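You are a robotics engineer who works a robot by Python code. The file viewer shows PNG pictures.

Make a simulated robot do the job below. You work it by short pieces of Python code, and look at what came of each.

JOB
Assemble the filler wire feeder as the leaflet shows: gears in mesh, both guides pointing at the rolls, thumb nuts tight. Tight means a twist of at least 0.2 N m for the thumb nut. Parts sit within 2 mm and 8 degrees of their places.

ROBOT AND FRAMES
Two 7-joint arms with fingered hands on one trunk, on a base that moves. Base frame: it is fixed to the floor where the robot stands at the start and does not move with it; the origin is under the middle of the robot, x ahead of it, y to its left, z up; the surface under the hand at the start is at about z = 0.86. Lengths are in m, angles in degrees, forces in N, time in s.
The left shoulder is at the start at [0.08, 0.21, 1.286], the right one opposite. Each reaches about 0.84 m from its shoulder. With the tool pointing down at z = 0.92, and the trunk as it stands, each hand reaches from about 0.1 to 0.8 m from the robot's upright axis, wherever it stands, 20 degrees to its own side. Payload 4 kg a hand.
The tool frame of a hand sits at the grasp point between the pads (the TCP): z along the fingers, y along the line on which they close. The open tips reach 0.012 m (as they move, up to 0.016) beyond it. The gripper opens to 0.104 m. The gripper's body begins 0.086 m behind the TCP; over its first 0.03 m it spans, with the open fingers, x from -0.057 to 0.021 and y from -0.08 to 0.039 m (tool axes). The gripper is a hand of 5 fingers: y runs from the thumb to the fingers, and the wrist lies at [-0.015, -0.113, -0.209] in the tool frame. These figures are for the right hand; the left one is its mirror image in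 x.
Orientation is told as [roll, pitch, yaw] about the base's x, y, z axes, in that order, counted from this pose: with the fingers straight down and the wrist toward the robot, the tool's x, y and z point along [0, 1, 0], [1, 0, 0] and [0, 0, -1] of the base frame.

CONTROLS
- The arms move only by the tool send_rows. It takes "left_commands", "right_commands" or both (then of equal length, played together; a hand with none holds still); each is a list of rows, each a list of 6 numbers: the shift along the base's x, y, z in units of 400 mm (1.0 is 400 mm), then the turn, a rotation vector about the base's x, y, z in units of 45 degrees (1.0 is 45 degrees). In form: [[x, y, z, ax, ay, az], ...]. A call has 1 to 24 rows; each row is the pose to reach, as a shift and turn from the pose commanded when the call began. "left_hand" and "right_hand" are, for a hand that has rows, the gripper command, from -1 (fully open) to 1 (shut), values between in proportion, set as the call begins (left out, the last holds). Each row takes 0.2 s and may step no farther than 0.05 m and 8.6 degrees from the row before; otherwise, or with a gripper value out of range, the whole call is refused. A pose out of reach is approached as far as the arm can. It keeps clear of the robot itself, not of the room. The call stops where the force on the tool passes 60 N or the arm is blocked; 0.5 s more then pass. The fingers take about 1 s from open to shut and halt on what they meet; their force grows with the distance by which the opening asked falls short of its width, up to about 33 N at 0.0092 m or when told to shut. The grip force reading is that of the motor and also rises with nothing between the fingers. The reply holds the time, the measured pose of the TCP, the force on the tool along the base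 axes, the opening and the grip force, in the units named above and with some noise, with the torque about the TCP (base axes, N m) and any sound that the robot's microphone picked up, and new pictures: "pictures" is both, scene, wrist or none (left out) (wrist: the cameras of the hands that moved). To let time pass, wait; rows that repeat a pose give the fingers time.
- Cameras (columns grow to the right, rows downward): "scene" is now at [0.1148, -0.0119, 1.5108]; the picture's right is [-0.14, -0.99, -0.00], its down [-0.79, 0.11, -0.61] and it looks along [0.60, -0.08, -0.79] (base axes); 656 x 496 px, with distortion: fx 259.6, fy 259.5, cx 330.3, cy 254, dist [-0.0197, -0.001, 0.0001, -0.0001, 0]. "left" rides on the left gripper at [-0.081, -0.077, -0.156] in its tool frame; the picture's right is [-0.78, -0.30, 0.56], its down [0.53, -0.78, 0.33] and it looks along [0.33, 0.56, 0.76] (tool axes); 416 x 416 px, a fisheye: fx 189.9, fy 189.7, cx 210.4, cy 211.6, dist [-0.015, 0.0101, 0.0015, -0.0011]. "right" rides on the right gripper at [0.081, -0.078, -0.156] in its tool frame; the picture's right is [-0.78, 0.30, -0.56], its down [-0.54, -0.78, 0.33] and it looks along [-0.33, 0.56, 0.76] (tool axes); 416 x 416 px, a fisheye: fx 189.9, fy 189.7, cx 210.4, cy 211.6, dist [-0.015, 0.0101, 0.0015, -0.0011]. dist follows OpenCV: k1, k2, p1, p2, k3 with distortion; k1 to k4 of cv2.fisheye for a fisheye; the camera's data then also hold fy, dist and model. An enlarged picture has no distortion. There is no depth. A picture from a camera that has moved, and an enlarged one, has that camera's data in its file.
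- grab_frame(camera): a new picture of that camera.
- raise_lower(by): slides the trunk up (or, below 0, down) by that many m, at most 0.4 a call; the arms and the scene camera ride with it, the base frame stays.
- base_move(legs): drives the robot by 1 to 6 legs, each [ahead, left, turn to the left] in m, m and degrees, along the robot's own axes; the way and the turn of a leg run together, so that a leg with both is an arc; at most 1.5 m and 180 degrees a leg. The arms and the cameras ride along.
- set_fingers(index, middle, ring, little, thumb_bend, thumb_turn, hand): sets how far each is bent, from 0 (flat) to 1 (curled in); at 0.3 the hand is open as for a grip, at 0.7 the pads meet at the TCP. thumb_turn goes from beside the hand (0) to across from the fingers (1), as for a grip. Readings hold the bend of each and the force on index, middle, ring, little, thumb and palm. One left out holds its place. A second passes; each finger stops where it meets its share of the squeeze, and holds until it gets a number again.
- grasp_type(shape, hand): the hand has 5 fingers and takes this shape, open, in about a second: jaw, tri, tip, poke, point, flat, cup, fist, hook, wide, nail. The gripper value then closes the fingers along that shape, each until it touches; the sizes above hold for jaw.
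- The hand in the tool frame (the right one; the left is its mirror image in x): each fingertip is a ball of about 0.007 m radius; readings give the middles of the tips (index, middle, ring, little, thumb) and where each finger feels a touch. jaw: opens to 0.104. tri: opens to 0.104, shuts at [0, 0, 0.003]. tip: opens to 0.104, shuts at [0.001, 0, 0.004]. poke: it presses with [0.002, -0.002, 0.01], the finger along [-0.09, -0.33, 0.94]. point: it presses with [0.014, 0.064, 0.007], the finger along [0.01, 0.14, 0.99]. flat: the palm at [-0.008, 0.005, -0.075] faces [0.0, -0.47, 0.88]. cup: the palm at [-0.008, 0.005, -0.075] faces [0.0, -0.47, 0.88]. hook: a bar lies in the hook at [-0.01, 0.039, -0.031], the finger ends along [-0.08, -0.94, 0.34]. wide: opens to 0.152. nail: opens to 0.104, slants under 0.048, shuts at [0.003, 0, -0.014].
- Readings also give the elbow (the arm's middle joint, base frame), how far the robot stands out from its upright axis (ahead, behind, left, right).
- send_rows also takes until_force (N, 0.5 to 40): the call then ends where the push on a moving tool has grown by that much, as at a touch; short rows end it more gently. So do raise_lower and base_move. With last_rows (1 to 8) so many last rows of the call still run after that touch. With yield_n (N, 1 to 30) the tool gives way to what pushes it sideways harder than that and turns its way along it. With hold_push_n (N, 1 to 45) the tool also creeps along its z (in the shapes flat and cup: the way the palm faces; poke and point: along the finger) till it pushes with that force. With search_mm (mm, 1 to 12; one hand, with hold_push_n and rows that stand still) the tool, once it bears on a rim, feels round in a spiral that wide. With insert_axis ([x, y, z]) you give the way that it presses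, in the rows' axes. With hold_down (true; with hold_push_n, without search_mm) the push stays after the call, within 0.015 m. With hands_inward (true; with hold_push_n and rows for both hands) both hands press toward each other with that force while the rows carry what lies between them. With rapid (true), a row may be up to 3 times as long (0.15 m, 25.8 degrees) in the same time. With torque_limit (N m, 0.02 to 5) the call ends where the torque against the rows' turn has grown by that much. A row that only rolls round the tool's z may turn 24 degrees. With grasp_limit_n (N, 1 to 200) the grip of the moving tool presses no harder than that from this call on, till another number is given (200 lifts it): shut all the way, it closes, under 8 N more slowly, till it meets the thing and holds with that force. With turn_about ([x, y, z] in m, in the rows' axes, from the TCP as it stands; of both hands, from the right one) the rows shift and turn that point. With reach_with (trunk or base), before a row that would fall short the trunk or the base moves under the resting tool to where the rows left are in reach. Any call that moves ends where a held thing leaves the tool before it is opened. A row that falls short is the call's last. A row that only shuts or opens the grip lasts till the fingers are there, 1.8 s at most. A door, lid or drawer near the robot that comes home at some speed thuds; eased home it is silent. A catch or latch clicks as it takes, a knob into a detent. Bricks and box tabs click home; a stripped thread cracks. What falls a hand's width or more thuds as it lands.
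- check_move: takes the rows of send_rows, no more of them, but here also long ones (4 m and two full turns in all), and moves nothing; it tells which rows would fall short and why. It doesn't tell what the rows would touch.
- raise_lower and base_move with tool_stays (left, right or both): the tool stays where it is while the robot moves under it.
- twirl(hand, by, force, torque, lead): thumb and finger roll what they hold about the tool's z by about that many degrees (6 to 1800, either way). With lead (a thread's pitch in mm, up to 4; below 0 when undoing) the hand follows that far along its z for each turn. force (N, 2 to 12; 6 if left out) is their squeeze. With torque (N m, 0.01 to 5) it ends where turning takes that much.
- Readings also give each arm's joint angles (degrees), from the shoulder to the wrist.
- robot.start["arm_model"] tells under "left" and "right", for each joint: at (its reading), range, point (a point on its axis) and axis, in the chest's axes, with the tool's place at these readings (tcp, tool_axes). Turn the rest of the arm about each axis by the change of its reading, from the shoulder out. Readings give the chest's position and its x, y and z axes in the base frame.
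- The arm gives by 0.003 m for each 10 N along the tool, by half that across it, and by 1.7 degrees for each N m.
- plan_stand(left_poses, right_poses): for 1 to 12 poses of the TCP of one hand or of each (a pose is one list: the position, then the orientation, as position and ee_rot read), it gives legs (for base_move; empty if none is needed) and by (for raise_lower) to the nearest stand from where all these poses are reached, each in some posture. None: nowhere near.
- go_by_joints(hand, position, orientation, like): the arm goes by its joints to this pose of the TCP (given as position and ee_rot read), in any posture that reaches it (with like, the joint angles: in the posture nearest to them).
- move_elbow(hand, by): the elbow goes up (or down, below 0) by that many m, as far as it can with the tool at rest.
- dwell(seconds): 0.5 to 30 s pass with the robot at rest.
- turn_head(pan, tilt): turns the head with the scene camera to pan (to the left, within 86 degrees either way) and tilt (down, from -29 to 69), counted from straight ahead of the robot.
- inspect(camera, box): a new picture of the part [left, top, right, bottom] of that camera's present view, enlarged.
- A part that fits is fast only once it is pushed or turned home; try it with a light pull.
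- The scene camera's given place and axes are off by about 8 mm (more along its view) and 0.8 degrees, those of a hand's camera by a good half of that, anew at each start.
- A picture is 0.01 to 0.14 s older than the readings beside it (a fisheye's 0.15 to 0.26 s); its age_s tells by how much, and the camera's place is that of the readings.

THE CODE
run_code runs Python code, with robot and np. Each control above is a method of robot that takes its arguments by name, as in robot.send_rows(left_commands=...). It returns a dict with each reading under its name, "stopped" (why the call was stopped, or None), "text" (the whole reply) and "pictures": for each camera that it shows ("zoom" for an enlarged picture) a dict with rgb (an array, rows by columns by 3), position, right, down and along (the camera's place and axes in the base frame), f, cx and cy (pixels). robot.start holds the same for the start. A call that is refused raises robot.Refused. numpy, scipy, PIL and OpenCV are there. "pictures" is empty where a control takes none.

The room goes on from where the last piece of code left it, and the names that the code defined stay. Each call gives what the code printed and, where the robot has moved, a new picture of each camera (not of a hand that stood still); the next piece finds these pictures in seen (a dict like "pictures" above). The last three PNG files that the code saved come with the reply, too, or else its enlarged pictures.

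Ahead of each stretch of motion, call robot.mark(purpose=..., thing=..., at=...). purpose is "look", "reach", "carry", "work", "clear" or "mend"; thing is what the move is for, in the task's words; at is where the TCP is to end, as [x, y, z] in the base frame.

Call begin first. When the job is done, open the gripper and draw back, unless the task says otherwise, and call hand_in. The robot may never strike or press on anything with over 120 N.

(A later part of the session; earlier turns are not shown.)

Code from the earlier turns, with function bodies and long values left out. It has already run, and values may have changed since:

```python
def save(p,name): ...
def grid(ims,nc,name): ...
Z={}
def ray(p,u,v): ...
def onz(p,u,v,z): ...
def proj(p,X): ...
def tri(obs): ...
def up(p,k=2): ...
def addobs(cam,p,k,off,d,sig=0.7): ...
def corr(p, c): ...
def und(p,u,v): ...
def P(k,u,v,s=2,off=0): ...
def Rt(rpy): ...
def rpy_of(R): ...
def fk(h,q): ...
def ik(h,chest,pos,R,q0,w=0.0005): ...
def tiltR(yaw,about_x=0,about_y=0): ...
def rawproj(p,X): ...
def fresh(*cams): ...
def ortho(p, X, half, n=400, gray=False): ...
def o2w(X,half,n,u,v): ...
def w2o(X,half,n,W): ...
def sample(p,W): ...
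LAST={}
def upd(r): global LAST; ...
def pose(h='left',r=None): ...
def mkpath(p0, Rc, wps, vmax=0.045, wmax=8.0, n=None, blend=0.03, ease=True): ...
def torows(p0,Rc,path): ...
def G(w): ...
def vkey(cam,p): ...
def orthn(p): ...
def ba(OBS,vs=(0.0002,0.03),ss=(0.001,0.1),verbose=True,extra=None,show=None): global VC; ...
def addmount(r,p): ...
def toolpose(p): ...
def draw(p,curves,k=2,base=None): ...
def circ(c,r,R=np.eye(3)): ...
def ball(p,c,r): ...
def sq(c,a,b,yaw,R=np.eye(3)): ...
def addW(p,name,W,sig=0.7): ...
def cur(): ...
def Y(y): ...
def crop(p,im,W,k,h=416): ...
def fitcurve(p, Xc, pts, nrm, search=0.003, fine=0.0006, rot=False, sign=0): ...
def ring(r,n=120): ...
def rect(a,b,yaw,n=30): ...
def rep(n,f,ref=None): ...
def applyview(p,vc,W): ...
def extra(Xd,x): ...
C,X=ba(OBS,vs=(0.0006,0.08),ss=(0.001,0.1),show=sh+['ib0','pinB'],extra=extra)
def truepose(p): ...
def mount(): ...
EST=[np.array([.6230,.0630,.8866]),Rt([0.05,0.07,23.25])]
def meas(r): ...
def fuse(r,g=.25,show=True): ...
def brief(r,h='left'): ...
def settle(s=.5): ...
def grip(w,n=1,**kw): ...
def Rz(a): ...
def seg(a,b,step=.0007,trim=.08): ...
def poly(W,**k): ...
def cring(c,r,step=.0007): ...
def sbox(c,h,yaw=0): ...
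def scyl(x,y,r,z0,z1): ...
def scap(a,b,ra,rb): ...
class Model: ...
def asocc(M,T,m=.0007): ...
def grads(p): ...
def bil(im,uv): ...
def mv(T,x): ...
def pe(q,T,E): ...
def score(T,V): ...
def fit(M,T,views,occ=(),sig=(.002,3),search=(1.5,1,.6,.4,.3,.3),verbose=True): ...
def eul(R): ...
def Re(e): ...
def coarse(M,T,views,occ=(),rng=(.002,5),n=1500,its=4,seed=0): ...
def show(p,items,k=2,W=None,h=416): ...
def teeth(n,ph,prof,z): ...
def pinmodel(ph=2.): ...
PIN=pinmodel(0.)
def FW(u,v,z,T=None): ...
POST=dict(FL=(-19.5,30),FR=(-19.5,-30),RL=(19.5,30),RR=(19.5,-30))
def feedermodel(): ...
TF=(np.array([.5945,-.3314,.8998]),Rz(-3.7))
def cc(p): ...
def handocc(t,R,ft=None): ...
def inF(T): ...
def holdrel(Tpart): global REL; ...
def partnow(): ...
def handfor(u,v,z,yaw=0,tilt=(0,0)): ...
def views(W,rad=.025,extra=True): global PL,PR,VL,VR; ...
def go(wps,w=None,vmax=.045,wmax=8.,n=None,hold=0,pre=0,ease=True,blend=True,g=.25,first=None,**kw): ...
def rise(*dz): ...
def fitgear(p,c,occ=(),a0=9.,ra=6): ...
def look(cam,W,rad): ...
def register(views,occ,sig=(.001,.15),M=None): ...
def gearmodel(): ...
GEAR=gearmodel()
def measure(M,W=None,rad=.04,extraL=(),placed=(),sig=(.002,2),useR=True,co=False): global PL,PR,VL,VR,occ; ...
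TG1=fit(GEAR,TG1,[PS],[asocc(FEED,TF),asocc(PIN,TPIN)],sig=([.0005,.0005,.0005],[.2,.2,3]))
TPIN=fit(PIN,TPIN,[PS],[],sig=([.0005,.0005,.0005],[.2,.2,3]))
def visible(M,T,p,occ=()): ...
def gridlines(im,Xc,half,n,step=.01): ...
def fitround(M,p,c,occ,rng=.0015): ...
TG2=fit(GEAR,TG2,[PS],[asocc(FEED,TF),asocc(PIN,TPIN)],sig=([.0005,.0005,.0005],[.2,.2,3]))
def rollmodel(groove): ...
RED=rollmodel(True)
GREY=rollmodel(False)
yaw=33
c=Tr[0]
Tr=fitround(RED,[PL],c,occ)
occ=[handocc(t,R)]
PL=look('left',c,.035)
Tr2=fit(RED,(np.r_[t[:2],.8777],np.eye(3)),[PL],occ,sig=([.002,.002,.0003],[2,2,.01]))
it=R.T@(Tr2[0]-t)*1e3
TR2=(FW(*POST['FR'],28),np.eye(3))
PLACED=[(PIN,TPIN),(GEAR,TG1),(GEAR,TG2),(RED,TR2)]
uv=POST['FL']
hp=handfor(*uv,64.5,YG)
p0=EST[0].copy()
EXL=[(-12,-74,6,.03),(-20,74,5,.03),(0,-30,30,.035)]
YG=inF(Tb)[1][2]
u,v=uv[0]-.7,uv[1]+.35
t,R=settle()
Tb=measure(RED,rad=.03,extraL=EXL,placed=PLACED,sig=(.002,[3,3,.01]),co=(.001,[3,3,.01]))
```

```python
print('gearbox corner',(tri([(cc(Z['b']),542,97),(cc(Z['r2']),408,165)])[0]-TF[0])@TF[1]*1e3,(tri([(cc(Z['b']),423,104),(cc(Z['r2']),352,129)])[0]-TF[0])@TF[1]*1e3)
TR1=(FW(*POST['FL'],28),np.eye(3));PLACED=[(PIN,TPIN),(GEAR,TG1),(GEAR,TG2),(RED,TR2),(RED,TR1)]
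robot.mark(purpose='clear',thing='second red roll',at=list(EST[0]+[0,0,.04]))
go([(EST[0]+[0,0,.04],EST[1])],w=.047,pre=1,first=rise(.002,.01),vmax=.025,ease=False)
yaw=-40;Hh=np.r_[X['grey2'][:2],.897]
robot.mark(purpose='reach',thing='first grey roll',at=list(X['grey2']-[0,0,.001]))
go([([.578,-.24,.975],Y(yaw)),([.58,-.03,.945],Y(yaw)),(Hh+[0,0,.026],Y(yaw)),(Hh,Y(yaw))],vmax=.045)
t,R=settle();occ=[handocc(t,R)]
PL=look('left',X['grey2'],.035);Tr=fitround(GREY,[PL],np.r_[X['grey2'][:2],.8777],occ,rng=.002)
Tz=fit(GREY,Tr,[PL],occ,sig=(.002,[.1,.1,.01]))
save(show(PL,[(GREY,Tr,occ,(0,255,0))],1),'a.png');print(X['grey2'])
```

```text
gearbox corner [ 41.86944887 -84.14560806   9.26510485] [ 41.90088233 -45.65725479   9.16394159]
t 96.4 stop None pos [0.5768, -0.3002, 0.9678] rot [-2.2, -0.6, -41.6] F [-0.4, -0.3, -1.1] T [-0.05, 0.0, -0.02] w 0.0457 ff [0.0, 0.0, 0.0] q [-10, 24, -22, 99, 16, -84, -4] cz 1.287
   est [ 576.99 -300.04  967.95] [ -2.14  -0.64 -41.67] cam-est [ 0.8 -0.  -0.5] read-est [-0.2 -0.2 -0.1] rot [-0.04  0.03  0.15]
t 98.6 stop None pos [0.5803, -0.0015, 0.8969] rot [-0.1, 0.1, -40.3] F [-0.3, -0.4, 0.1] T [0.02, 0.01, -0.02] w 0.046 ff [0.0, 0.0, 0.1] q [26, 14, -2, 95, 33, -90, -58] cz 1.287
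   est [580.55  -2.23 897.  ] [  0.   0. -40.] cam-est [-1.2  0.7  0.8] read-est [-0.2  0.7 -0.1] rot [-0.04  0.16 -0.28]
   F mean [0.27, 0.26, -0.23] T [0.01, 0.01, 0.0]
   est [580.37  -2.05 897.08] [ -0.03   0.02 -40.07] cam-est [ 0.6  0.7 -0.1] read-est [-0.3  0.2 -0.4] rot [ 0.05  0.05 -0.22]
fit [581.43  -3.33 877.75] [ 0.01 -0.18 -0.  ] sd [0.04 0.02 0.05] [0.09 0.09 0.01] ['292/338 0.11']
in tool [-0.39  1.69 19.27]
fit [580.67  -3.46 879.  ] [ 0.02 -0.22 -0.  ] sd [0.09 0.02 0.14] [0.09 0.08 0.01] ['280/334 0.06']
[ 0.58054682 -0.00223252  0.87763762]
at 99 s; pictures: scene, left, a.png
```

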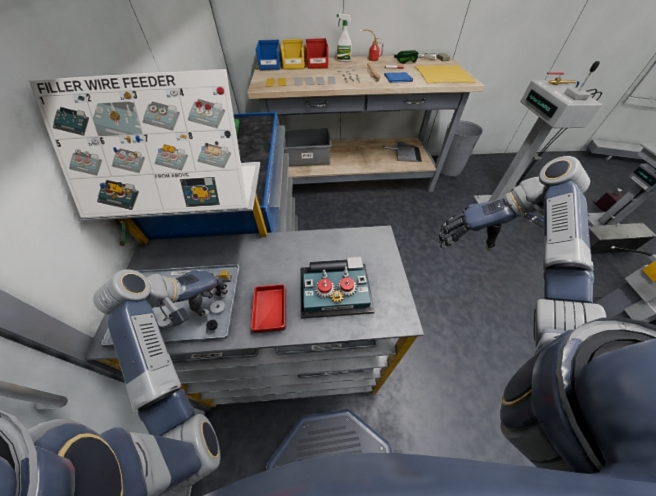

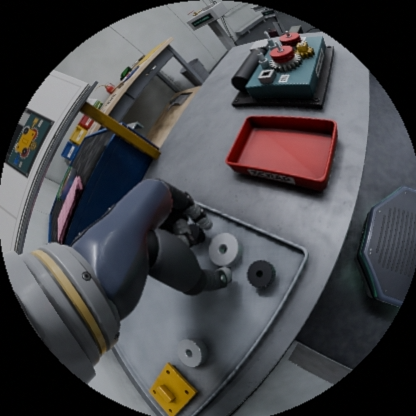

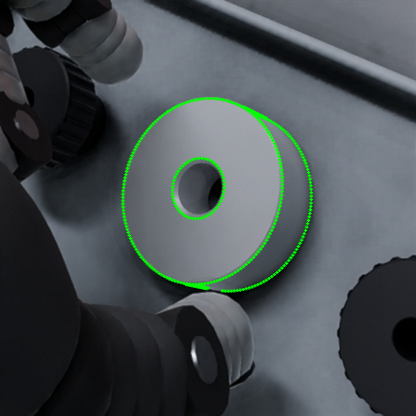

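```python
def pickround(M,c,yaw,zg,ztop,F=12,rad=.035,tol=1.0):
    go([(np.r_[c[:2],zg],Y(yaw))],vmax=.0045,until_force=2.5)
    assert not LAST['stopped'] or EST[0][2]<zg+.002
    t,R=settle();occ=[handocc(t,R)]
    PL=look('left',np.r_[c[:2],ztop],rad);Tr=fitround(M,[PL],np.r_[c[:2],ztop],occ);it=R.T@(Tr[0]-t)*1e3
    save(show(PL,[(M,Tr,occ,(0,255,0))],1),'p.png')
    assert np.hypot(*it[:2])<4
    if abs(it[0])>tol or abs(it[1])>2: go([(np.r_[Tr[0][:2],max(zg,t[2])],Y(yaw))],n=1)
    grip(0,n=5,grasp_limit_n=F)
    t,R=EST;occ=[handocc(t,R)];PL=look('left',np.r_[c[:2],ztop],rad)
    Tr2=fit(M,(np.r_[t[:2],ztop],np.eye(3)),[PL],occ,sig=([.002,.002,.0003],[2,2,.01]));it=R.T@(Tr2[0]-t)*1e3;print('held in tool',it.round(2))
    save(show(PL,[(M,Tr2,occ,(0,255,0))],1),'p.png')
    assert abs(it[0])<2.2
    holdrel(Tr2);return Tr2
Tr2=pickround(GREY,np.array([.5809,-.0031]),yaw,.8768,.8777)
uv=POST['RR'];YG=-62+40+3.7
hp=handfor(*uv,65,YG);print(rpy_of(hp[1]))
robot.mark(purpose='carry',thing='first grey roll',at=list(handfor(*uv,28.5,YG)[0]))
p0=EST[0].copy()
go([(p0+[0,0,.05],EST[1]),([.59,-.08,.965],Y(-45)),([.608,-.31,.995],Y(-60)),(hp[0]+[0,0,.028],hp[1]),hp],vmax=.04)
t,R=settle()
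EXL=[(-12,-74,6,.03),(-20,74,5,.03),(-30,0,30,.04)]
Tb=measure(GREY,rad=.03,extraL=EXL,placed=PLACED,sig=(.002,[3,3,.01]),co=(.001,[2,2,.01]))
```

```text
t 100.7 stop None pos [0.5808, -0.0032, 0.8769] rot [0.0, 0.1, -40.3] F [-0.1, -0.2, -0.9] T [0.01, 0.01, 0.01] w 0.046 ff [0.0, 0.0, 0.1] q [25, 13, -2, 93, 33, -87, -60] cz 1.2862
   est [580.9  -3.1 876.8] [  0.   0. -40.] cam-est [-0.3 -0.2  0.7] read-est [-0.1 -0.1  0.1] rot [ 0.06  0.11 -0.3 ]
   F mean [-0.27, -0.02, 0.23] T [0.01, 0.02, -0.02]
   est [580.85  -3.14 876.9 ] [ -0.01   0.03 -40.08] cam-est [-0.3 -0.3  0.6] read-est [-0.2 -0.2 -0.1] rot [ 0.04  0.09 -0.22]
fit [581.35  -2.63 877.75] [ 0.03 -0.21 -0.  ] sd [0.04 0.03 0.05] [0.09 0.09 0.01] ['268/312 0.11']
in tool [ 0.79  0.06 -0.79]
t 103.3 stop None pos [0.5807, -0.0031, 0.8767] rot [0.0, 0.1, -40.3] F [-0.9, 0.4, -1.0] T [0.0, -0.03, 0.01] w 0.0306 ff [11.2, 0.0, 11.3] q [25, 13, -2, 93, 33, -87, -60] cz 1.2862
   | left_mean force: [0.09, 0.28, 0.09]
   | left_touch: [[-0.0003, 0.0181, 0.0039], -, -, -, [0.0005, -0.0186, 0.0026]]
   est [580.79  -3.2  876.97] [ -0.01   0.05 -40.13] cam-est [-0.2 -0.1  0.4] read-est [-0.1  0.1 -0.3] rot [ 0.03  0.06 -0.15]
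   tips [-0.0003, 0.0221, 0.0035] [0.0003, -0.0246, 0.0025]
fit [580.98  -3.1  878.01] [ 0.37 -0.82 -0.  ] sd [0.13 0.03 0.19] [0.22 0.17 0.01] ['206/232 0.06']
held in tool [ 0.22  0.11 -1.03]
[ -0.82722039   0.45733794 -62.17173434]
t 106.4 stop None pos [0.6126, -0.3641, 0.9628] rot [-1.0, 0.8, -62.0] F [0.4, 0.1, -1.0] T [0.03, 0.01, 0.03] w 0.0305 ff [11.1, 0.1, 11.2] q [-14, 38, -23, 77, 30, -79, -22] cz 1.2864
   | left_touch: [[-0.0013, 0.0177, 0.004], -, -, -, [-0.0006, -0.0196, 0.0036]]
   est [ 611.76 -362.6   963.78] [ -0.83   0.46 -62.17] cam-est [ 1.8  0.1 -0.2] read-est [ 0.8 -1.5 -1. ] rot [0.19 0.3  0.21]
   F mean [0.13, 0.04, -1.33] T [0.03, -0.02, -0.01]
   est [ 612.09 -362.78  963.63] [ -0.87   0.53 -62.12] cam-est [ 0.8 -0.2 -0.1] read-est [ 1.6  0.3 -1.3] rot [0.1  0.11 0.15]
fit [ 594.2  -332.14  900.97] [ 0.02  0.16 -3.91] sd [0.03 0.01 0.04] [0.03 0.08 0.02] ['95/96 0.07', '365/394 0.07', '370/384 0.12', '173/176 0.09']
   left cam fix at part [ 0.23  0.84 -1.11]
fit [ 594.87 -334.23  900.43] [ 0.09  0.05 -3.59] sd [0.08 0.31 0.19] [0.04 0.06 0.02] ['659/667 0.13', '658/667 0.12']
fit [ 612.07 -362.1   963.84] [ -0.96   1.19 -21.72] sd [0.13 0.06 0.23] [0.25 0.15 0.01] ['201/225 0.05']
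left only (array([ 19.51, -29.5 ,  64.04]), array([ -0.96,   1.19, -18.02]))
fit [ 612.13 -362.15  963.76] [ -0.48   1.35 -21.71] sd [0.03 0.03 0.04] [0.17 0.12 0.01] ['203/224 0.05', '233/245 0.12']
both (array([ 19.58, -29.55,  63.96]), array([ -0.48,   1.35, -18.01])) predicted (array([ 20.14, -30.12,  64.67]), array([  0.03,   0.12, -18.21]))
at 107 s; pictures: scene, left, p.png, a.png
```

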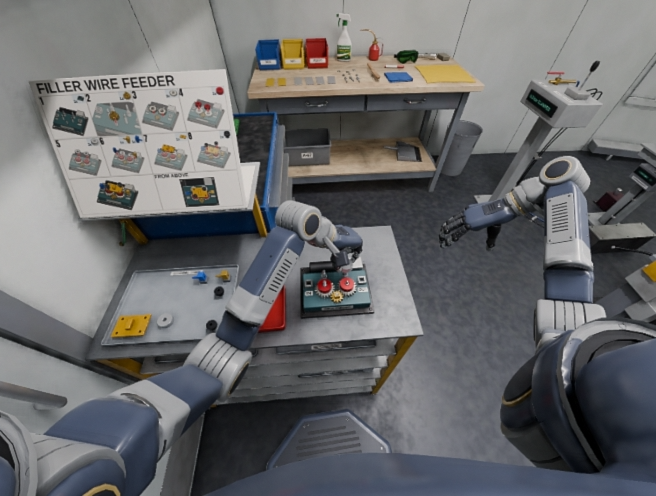

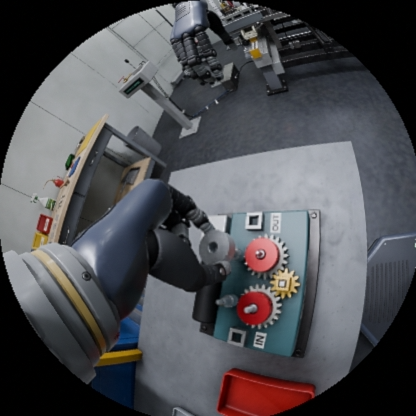

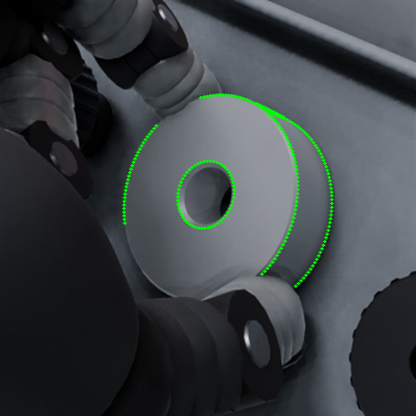

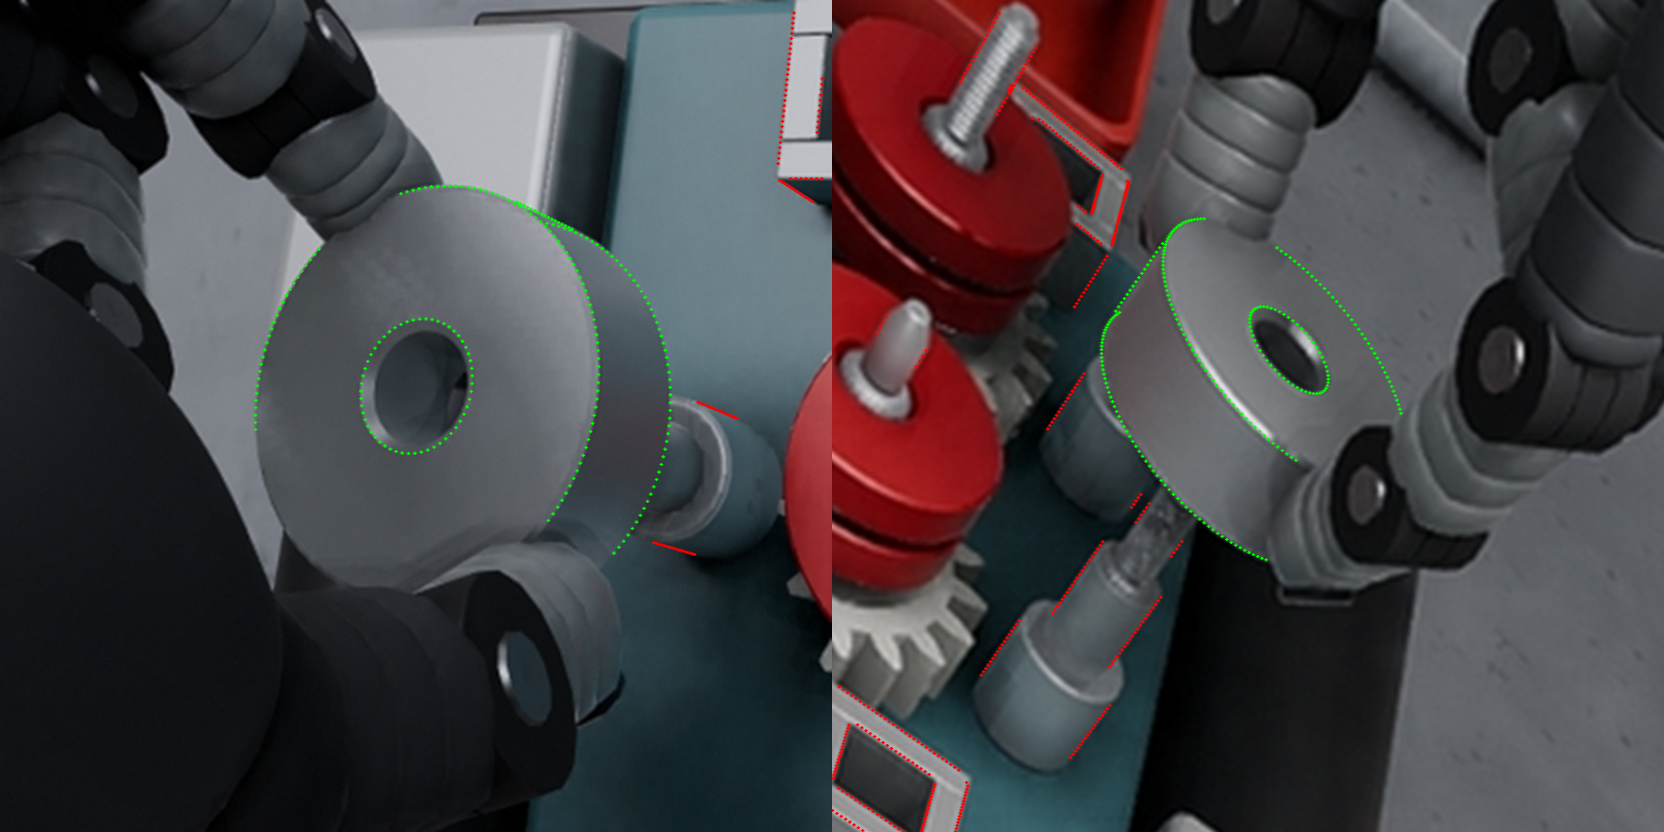

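```python
holdrel(Tb);YG=inF(Tb)[1][2];u,v=uv[0]+.35,uv[1]+.15
go([handfor(u,v,61,YG),handfor(u,v,28.3,YG)],vmax=.0035,wmax=1.5,until_force=4)
t,R=settle();print(inF(partnow()))
Tb=measure(GREY,rad=.03,extraL=EXL,placed=PLACED,sig=(.002,[3,3,.01]),co=(.001,[3,3,.01]))
```

```text
t 109.6 stop None pos [0.6121, -0.3634, 0.927] rot [0.4, -0.3, -62.0] F [0.7, 0.0, 0.6] T [0.02, 0.02, 0.02] w 0.0306 ff [11.3, 0.0, 11.8] q [-14, 34, -23, 76, 28, -73, -24] cz 1.2864
   | left_touch: [[-0.0008, 0.018, 0.0035], -, -, -, [0.0002, -0.0189, 0.0029]]
   est [ 612.66 -363.09  927.8 ] [  0.36  -0.15 -62.08] cam-est [ 1.  -0.2 -1.3] read-est [-0.6 -0.3 -0.8] rot [-0.07 -0.11  0.1 ]
   F mean [0.49, -0.02, 0.78] T [0.02, 0.0, 0.01]
   est [ 612.71 -363.15  927.54] [  0.37  -0.18 -62.05] cam-est [ 0.9 -0.1 -0.9] read-est [-0.7 -0.1 -0.4] rot [ 0.01 -0.06  0.08]
(array([ 19.94, -29.94,  27.87]), array([  0.  ,  -0.04, -17.97]))
fit [ 595.08 -332.28  900.89] [ 0.01  0.21 -3.89] sd [0.02 0.01 0.03] [0.02 0.07 0.02] ['143/145 0.05', '322/355 0.05', '336/350 0.11', '192/195 0.09']
   left cam fix at part [-0.57  0.95 -1.02]
fit [ 594.93 -334.42  900.47] [ 0.12  0.09 -3.55] sd [0.08 0.32 0.2 ] [0.04 0.07 0.03] ['490/507 0.15', '493/507 0.15']
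fit [ 611.6  -362.32  928.33] [  0.14  -0.18 -21.47] sd [0.2  0.08 0.32] [0.25 0.18 0.01] ['187/194 0.06']
left only (array([ 19.06, -29.76,  28.53]), array([  0.14,  -0.18, -17.77]))
fit [ 611.81 -362.43  928.05] [  0.53  -0.31 -21.47] sd [0.03 0.02 0.04] [0.16 0.13 0.01] ['182/191 0.07', '218/231 0.13']
both (array([ 19.28, -29.84,  28.25]), array([  0.53,  -0.31, -17.77])) predicted (array([ 19.94, -29.94,  27.87]), array([  0.  ,  -0.04, -17.97]))
at 110 s; pictures: scene, left, a.png
```

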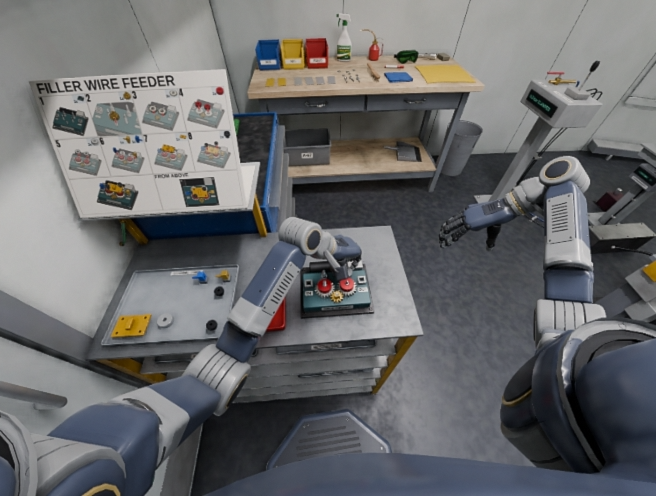

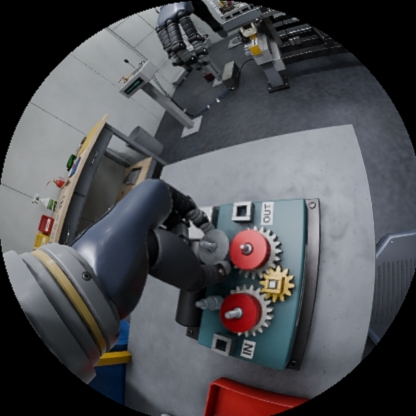

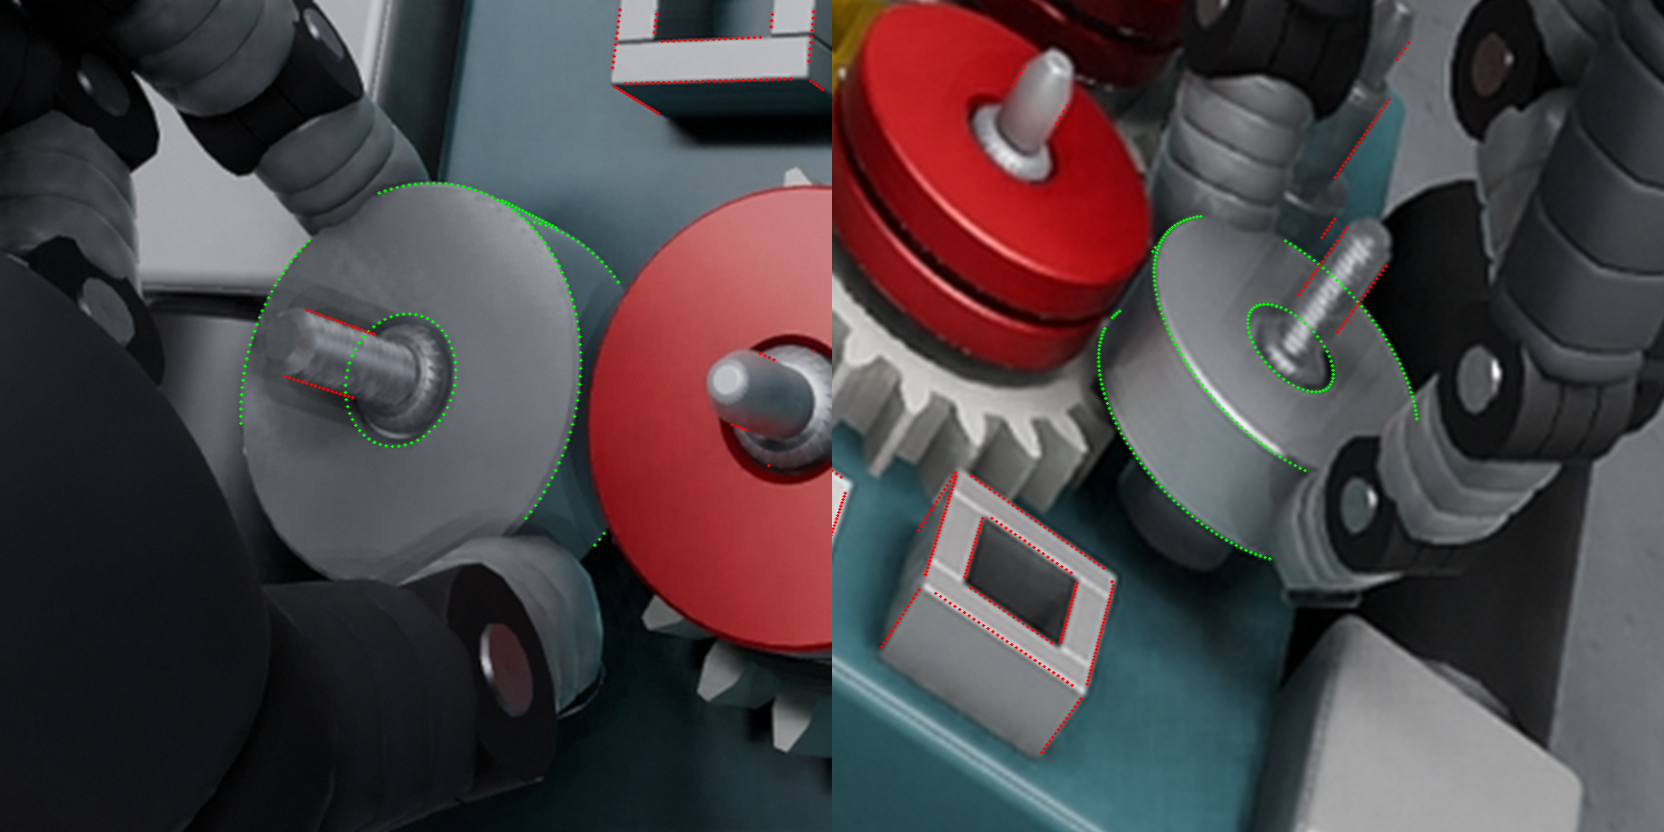

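```python
TY2=(FW(*POST['RR'],28),np.eye(3));PLACED+=[(GREY,TY2)]
robot.mark(purpose='clear',thing='first grey roll',at=list(EST[0]+[0,0,.04]))
go([(EST[0]+[0,0,.04],EST[1])],w=.047,pre=1,first=rise(.002,.01),vmax=.025,ease=False)
yaw=-35;Hh=np.r_[X['grey1'][:2],.896]
robot.mark(purpose='reach',thing='second grey roll',at=list(X['grey1']-[0,0,.001]))
go([([.605,-.30,.978],Y(-58)),([.565,.10,.945],Y(yaw)),(Hh+[0,0,.026],Y(yaw)),(Hh,Y(yaw))],vmax=.048)
t,R=settle();occ=[handocc(t,R)]
PL=look('left',X['grey1'],.035);Tr=fitround(GREY,[PL],np.r_[X['grey1'][:2],.8777],occ,rng=.002)
save(show(PL,[(GREY,Tr,occ,(0,255,0))],1),'a.png');print(X['grey1'])
Z['cv1']=look('left',[.555,.215,.88],.055);save(up(Z['cv1']),'b.png')
```

```text
t 112.4 stop None pos [0.6116, -0.3637, 0.967] rot [0.5, -0.3, -62.0] F [0.4, -0.2, -0.1] T [0.03, 0.02, 0.0] w 0.0469 ff [0.1, 0.0, 0.1] q [-14, 38, -23, 79, 29, -79, -22] cz 1.2864
   est [ 612.74 -363.18  967.37] [  0.39  -0.18 -62.03] cam-est [ 0.3 -0.9  0. ] read-est [-1.1 -0.5 -0.4] rot [-0.06 -0.09  0.07]
t 115.4 stop None pos [0.5591, 0.1351, 0.8961] rot [-0.3, 0.1, -35.3] F [-0.1, 0.2, -0.4] T [0.0, 0.0, 0.02] w 0.0469 ff [0.1, 0.1, 0.0] q [41, 23, 4, 83, 35, -97, -72] cz 1.2857
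   est [561.03 133.76 896.  ] [  0.   0. -35.] cam-est [-2.3  0.6  0.5] read-est [-1.9  1.3  0.1] rot [-0.2   0.29 -0.24]
   F mean [0.31, 0.11, -0.03] T [0.01, -0.03, -0.02]
   est [560.5  134.01 896.07] [ -0.08   0.03 -35.06] cam-est [-1.2  1.   0.2] read-est [-1.2  1.   0.3] rot [-0.09  0.16 -0.1 ]
fit [561.44 131.8  877.74] [ 0.01 -0.14 -0.  ] sd [0.04 0.03 0.05] [0.09 0.09 0.01] ['277/346 0.10']
in tool [-1.25  2.45 18.4 ]
[0.56103129 0.13376155 0.87762467]
at 116 s; pictures: scene, left, a.png, b.png
```

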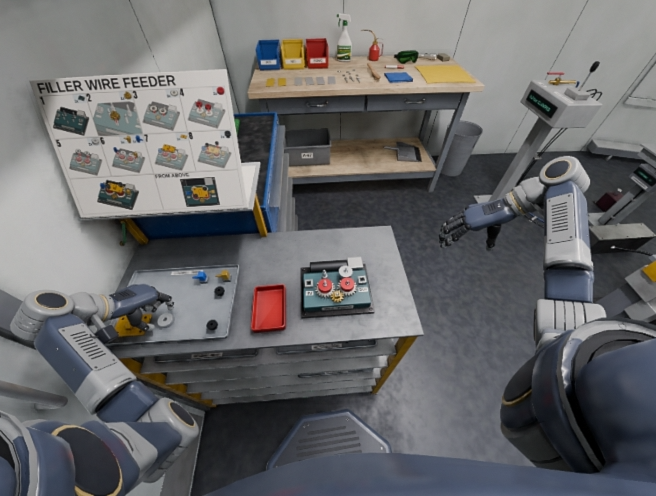

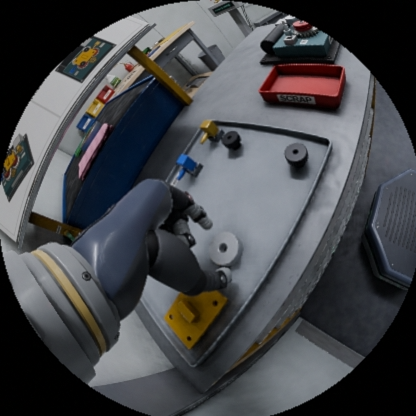

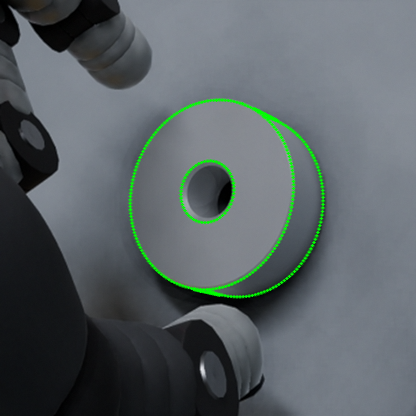

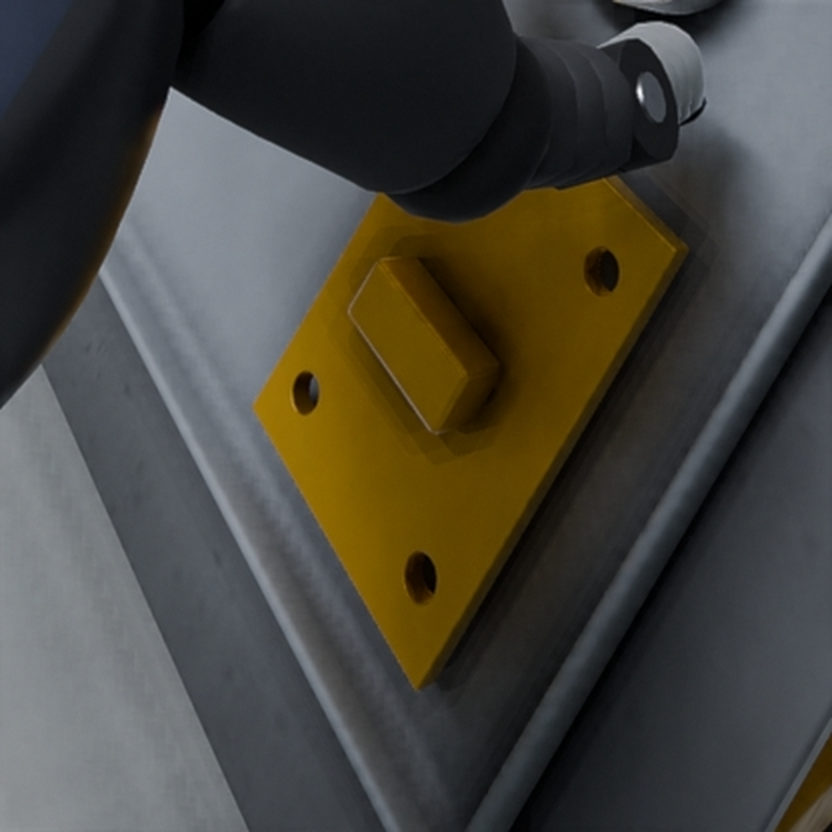

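```python
Tr2=pickround(GREY,np.array([.5613,.1326]),yaw,.8768,.8777)
uv=POST['RL'];YG=-64+35+3.7
hp=handfor(*uv,58,YG);print(rpy_of(hp[1]))
robot.mark(purpose='carry',thing='second grey roll',at=list(handfor(*uv,28.5,YG)[0]))
p0=EST[0].copy()
go([(p0+[0,0,.05],EST[1]),([.575,.04,.96],Y(-42)),([.612,-.25,.99],Y(-62)),(hp[0]+[0,0,.03],hp[1]),hp],vmax=.045)
t,R=settle()
EXL=[(-12,-74,6,.03),(-20,74,5,.03),(-10,-15,30,.04)]
Tb=measure(GREY,rad=.03,extraL=EXL,placed=PLACED,sig=(.002,[3,3,.01]),co=(.001,[2,2,.01]))
```

```text
t 117.5 stop None pos [0.5608, 0.1325, 0.8768] rot [0.1, 0.1, -34.9] F [0.2, -0.4, 0.3] T [0.02, 0.01, 0.01] w 0.0469 ff [0.0, 0.1, 0.0] q [40, 21, 4, 82, 35, -94, -74] cz 1.2857
   est [561.3 132.6 876.8] [  0.   0. -35.] cam-est [-0.4  0.3  0.4] read-est [-0.5 -0.1  0. ] rot [ 0.14 -0.    0.15]
   F mean [0.03, 0.13, -0.31] T [-0.03, -0.01, 0.03]
   est [561.19 132.63 876.85] [  0.03   0.02 -34.96] cam-est [-0.2  0.4  0.5] read-est [-0.3 -0.   0.2] rot [ 0.15 -0.04  0.1 ]
fit [560.94 132.32 877.73] [ 0.05 -0.14 -0.  ] sd [0.04 0.02 0.05] [0.09 0.08 0.01] ['273/322 0.06']
in tool [-0.4   0.05 -0.79]
t 119.9 stop None pos [0.561, 0.1327, 0.8768] rot [0.1, 0.0, -34.9] F [-0.8, -0.4, -0.3] T [0.01, -0.02, 0.0] w 0.031 ff [11.6, 0.1, 11.5] q [40, 21, 4, 82, 35, -94, -74] cz 1.2857
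   | left_mean force: [0.07, -0.13, -0.05]
   | left_touch: [[-0.0003, 0.0169, 0.0034], -, -, -, [-0.0007, -0.0195, 0.0033]]
   est [561.13 132.68 876.95] [  0.07   0.03 -34.94] cam-est [-0.1  0.5  0.2] read-est [-0.1  0.  -0.1] rot [ 0.04 -0.04  0.09]
   tips [-0.0006, 0.0211, 0.0037] [-0.0004, -0.025, 0.0031]
fit [560.71 132.7  877.68] [ 0.44 -0.65 -0.  ] sd [0.12 0.03 0.19] [0.23 0.18 0.01] ['191/229 0.06']
held in tool [-0.26 -0.31 -0.73]
[ -0.65496183   0.31462252 -63.9185077 ]
t 123.2 stop None pos [0.6183, -0.3029, 0.9569] rot [-0.7, 0.1, -63.8] F [-0.2, -0.5, -1.1] T [0.03, 0.0, 0.0] w 0.0307 ff [11.5, 0.0, 11.4] q [-7, 34, -20, 82, 33, -83, -31] cz 1.2866
   | left_touch: [[0.0003, 0.0173, 0.0041], -, -, -, [0.0001, -0.0191, 0.0034]]
   est [ 616.25 -302.88  957.07] [ -0.65   0.31 -63.92] cam-est [ 3.4 -0.7  0.5] read-est [ 2.  -0.  -0.2] rot [-0.23 -0.03  0.16]
   F mean [-0.37, 0.0, -1.23] T [-0.05, 0.01, -0.02]
   est [ 616.94 -302.98  957.1 ] [ -0.67   0.26 -63.88] cam-est [ 2.8 -0.7  0.6] read-est [ 1.5 -0.  -0. ] rot [-0.2  -0.04  0.13]
fit [ 593.3  -331.51  900.09] [ 0.16  0.26 -3.88] sd [0.03 0.02 0.05] [0.04 0.06 0.02] ['59/65 0.07', '341/369 0.08', '326/344 0.09', '254/278 0.07']
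   left cam fix at part [ 0.86  0.37 -0.28]
fit [ 594.8  -334.23  900.46] [ 0.08  0.08 -3.56] sd [0.08 0.34 0.21] [0.04 0.06 0.02] ['614/637 0.18', '645/668 0.15']
fit [ 617.79 -302.39  957.91] [ -0.19   0.01 -28.75] sd [0.13 0.06 0.22] [0.24 0.15 0.01] ['209/226 0.05']
left only (array([21.37, 30.45, 58.11]), array([ -0.19,   0.01, -25.05]))
fit [ 617.75 -302.39  957.99] [  0.09   0.17 -28.75] sd [0.03 0.02 0.05] [0.17 0.12 0.01] ['206/225 0.05', '219/236 0.21']
both (array([21.33, 30.45, 58.19]), array([  0.09,   0.17, -25.05])) predicted (array([20.73, 29.89, 58.11]), array([ -0.08,  -0.07, -25.23]))
at 124 s; pictures: scene, left, p.png, a.png
```

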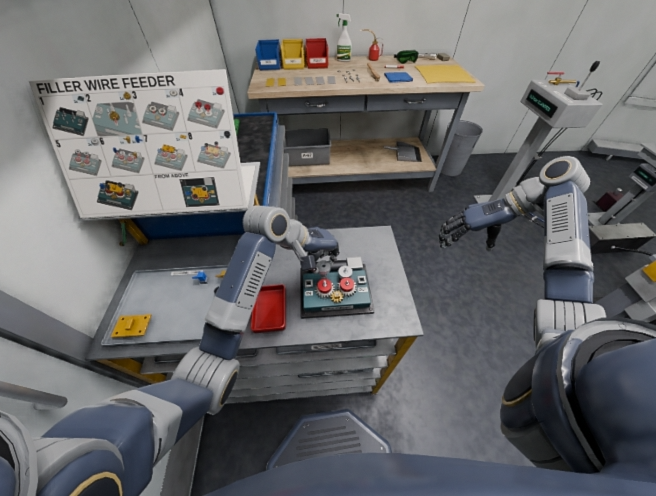

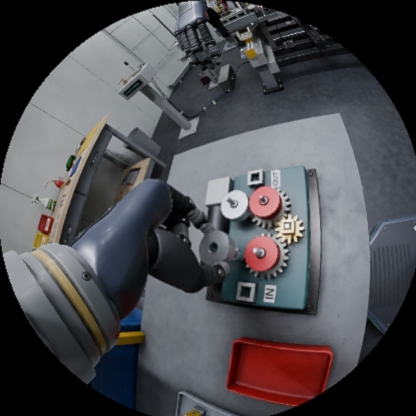

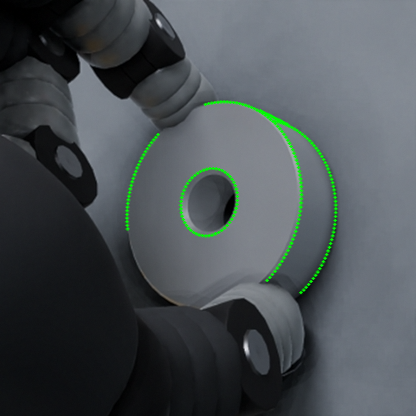

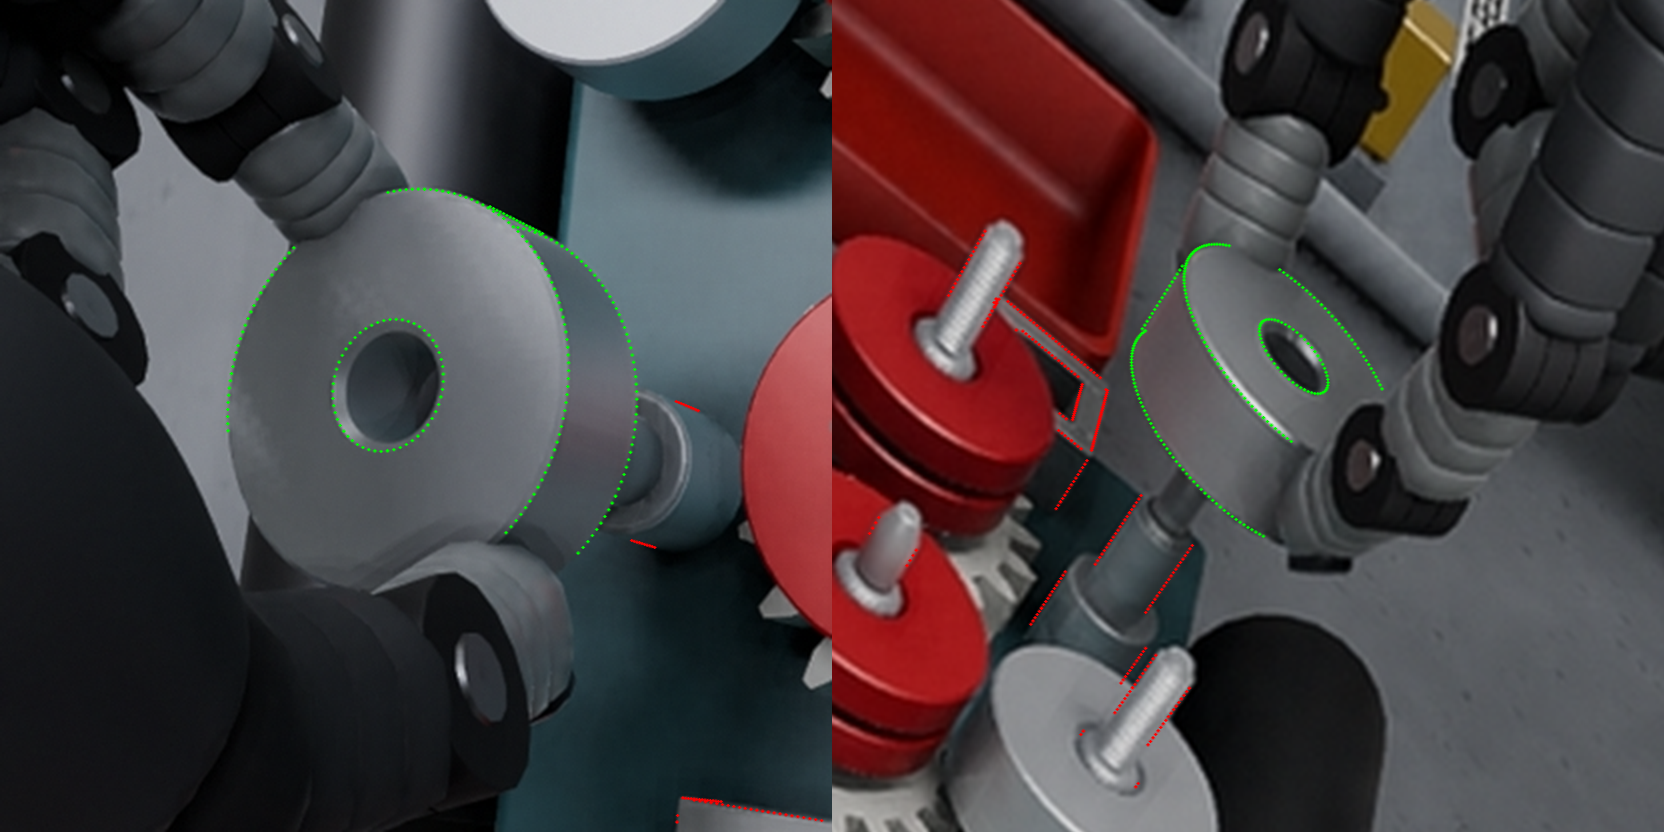

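```python
holdrel(Tb);YG=inF(Tb)[1][2];u,v=uv[0]+.8,uv[1]+.1
go([handfor(u,v,55,YG),handfor(u,v,28.3,YG)],vmax=.0035,wmax=1.5,until_force=4)
t,R=settle();print(inF(partnow()))
Tb=measure(GREY,rad=.03,extraL=EXL,placed=PLACED,sig=(.002,[3,3,.01]),co=(.001,[3,3,.01]))
```

```text
t 126.2 stop None pos [0.6164, -0.3049, 0.9277] rot [-0.6, 0.0, -63.8] F [1.4, -0.6, 0.0] T [-0.03, 0.02, 0.0] w 0.0309 ff [11.9, 0.0, 11.3] q [-7, 31, -20, 80, 32, -79, -34] cz 1.2867
   | left_touch: [[0.0005, 0.0168, 0.0042], -, -, -, [-0.0011, -0.019, 0.0026]]
   est [ 616.42 -303.35  927.29] [ -0.66   0.02 -63.85] cam-est [ 0.  -0.8  0.2] read-est [-0.  -1.5  0.4] rot [-0.02 -0.05  0.09]
   F mean [1.5, -0.25, 1.3] T [0.02, -0.01, 0.0]
   est [ 616.42 -303.64  927.36] [ -0.65   0.01 -63.83] cam-est [-0.2 -0.5  0. ] read-est [-0.1 -1.3  0.2] rot [-0.   -0.02  0.06]
(array([20.32, 29.81, 28.37]), array([  0.  ,  -0.01, -25.03]))
fit [ 595.13 -331.7   900.48] [ 0.12  0.28 -3.83] sd [0.03 0.01 0.04] [0.03 0.06 0.01] ['68/79 0.07', '333/351 0.07', '268/309 0.10', '267/294 0.07']
   left cam fix at part [-0.83  0.42 -0.65]
fit [ 594.88 -334.46  900.47] [ 0.1   0.12 -3.54] sd [0.08 0.34 0.21] [0.04 0.08 0.04] ['526/554 0.17', '528/554 0.16']
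fit [ 615.58 -302.86  928.11] [ -0.04  -0.35 -28.62] sd [0.17 0.08 0.28] [0.23 0.17 0.01] ['177/196 0.05']
left only (array([19.2 , 29.84, 28.31]), array([ -0.04,  -0.35, -24.92]))
fit [ 615.68 -302.9   928.  ] [  0.44  -0.31 -28.62] sd [0.04 0.03 0.05] [0.18 0.14 0.01] ['176/195 0.06', '203/212 0.17']
both (array([19.3 , 29.81, 28.2 ]), array([  0.44,  -0.31, -24.92])) predicted (array([20.32, 29.81, 28.37]), array([  0.  ,  -0.01, -25.03]))
at 127 s; pictures: scene, left, a.png
```

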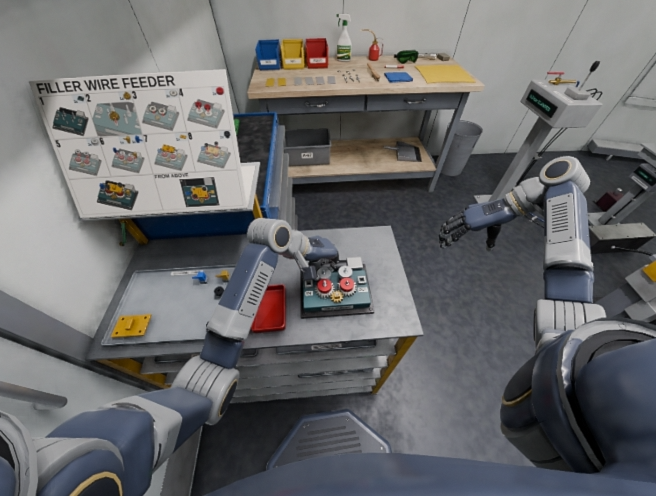

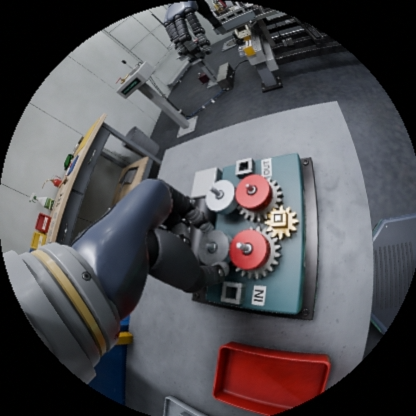

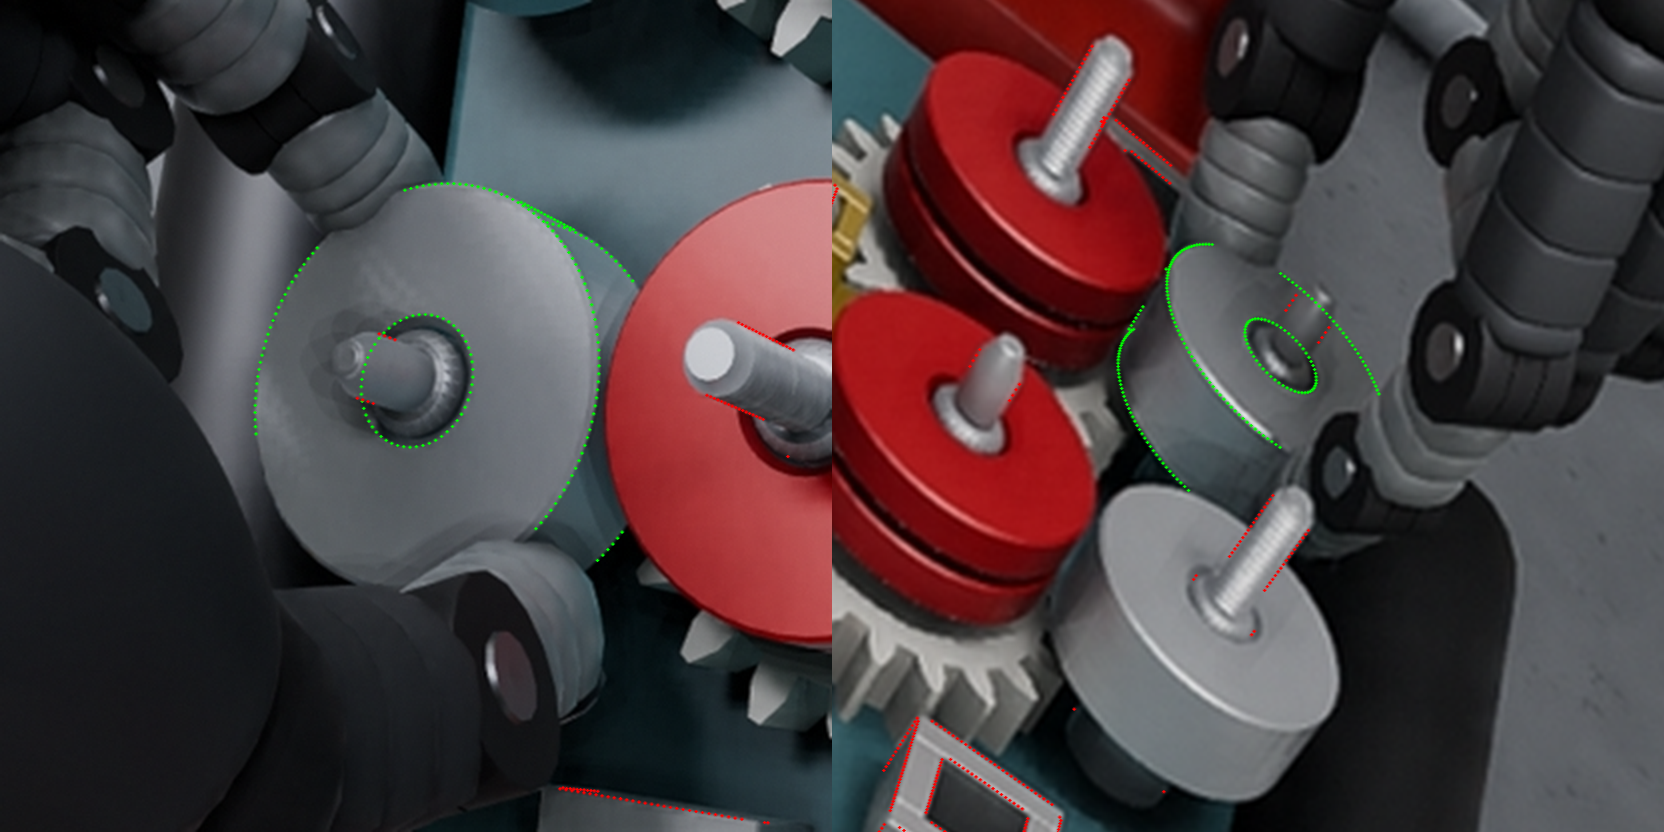

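```python
fresh('scene','right')
Z['gr']=look('right',[.678,.02,.885],.04)
def guidemodel(a=.016,H=.022,zn=.014,L=.028,st=.012,sl=.012):
    E=[poly(sq([0,0,-.0003],a-.0002,a-.0002,0)),poly(sq([0,0,-H+.0003],a-.0002,a-.0002,0))]+[seg([s*(a/2-.0002),t_*(a/2-.0002),0],[s*(a/2-.0002),t_*(a/2-.0002),-H]) for s in(1,-1) for t_ in(1,-1)]
    M=Model(E,[sbox([0,0,-H/2],[a/2-.0003,a/2-.0003,H/2-.0003]),scap(np.array([0,a/2,-zn]),np.array([0,L-.004,-zn]),.0037,.003)])
    M.H=H;M.zn=zn;base=M.edges
    def edges(cl):
        d=np.array([cl[0],cl[2]+zn]);d/=np.linalg.norm(d);n=np.array([-d[1],0,d[0]]);c=np.array([0,0,-zn])
        Ex=[base(cl)]
        for s in(1,-1): Ex+=[seg(c+[0,a/2,0]+s*n*.004,c+[0,L-.010,0]+s*n*.004),seg(c+[0,L-.010,0]+s*n*.004,c+[0,L,0]+s*n*.002)]
        return np.vstack(Ex)
    M.edges=edges
    return M
GUIDE=guidemodel()
T0=(np.r_[X['blue'][:2],.8997],Rz(-3.7));T1=(np.r_[X['yel'][:2],.8997],Rz(-3.7));print(T0[0],T1[0],X['blue'],X['yel'])
Tbl=fit(GUIDE,coarse(GUIDE,T0,[Z['g_b']],rng=([.001,.001,.0001],[.01,.01,1])),[Z['g_b']],sig=([.002,.002,.0005],[.2,.2,2]))
Tye=fit(GUIDE,coarse(GUIDE,T1,[Z['g_y']],rng=([.001,.001,.0001],[.01,.01,1])),[Z['g_y']],sig=([.002,.002,.0005],[.2,.2,2]))
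Tr_=fit(GUIDE,coarse(GUIDE,Tye,[Z['gr']],rng=([.001,.0001,.001],[.01,.01,.1])),[Z['gr']],sig=([.002,.0005,.002],[.2,.2,.2]))
grid([show(Z['g_b'],[(GUIDE,Tbl,(),(0,255,0))],2,Tbl[0]+[0,.005,-.012],300),show(Z['g_y'],[(GUIDE,Tye,(),(0,255,0))],2,Tye[0]+[0,.005,-.012],300),show(Z['gr'],[(GUIDE,Tr_,(),(0,255,0))],6,Tye[0]+[0,.005,-.012],300)],3,'a.png')
```

```text
[0.68017547 0.05065221 0.8997    ] [ 0.67581699 -0.01695625  0.8997    ] [0.68017547 0.05065221 0.90013336] [ 0.67581699 -0.01695625  0.90012599]
fit [680.44  50.47 901.12] [ 0.21  0.09 -3.94] sd [0.08 0.02 0.3 ] [0.12 0.15 0.14] ['228/283 0.09']
fit [676.34 -17.03 899.92] [ 0.02 -0.14 -2.62] sd [0.08 0.11 0.3 ] [0.14 0.16 0.2 ] ['182/271 0.12']
fit [677.36 -16.95 896.87] [ 0.02 -0.09 -3.02] sd [0.18 0.5  0.23] [0.2  0.19 0.2 ] ['153/229 0.33']
at 127 s; pictures: a.png
```

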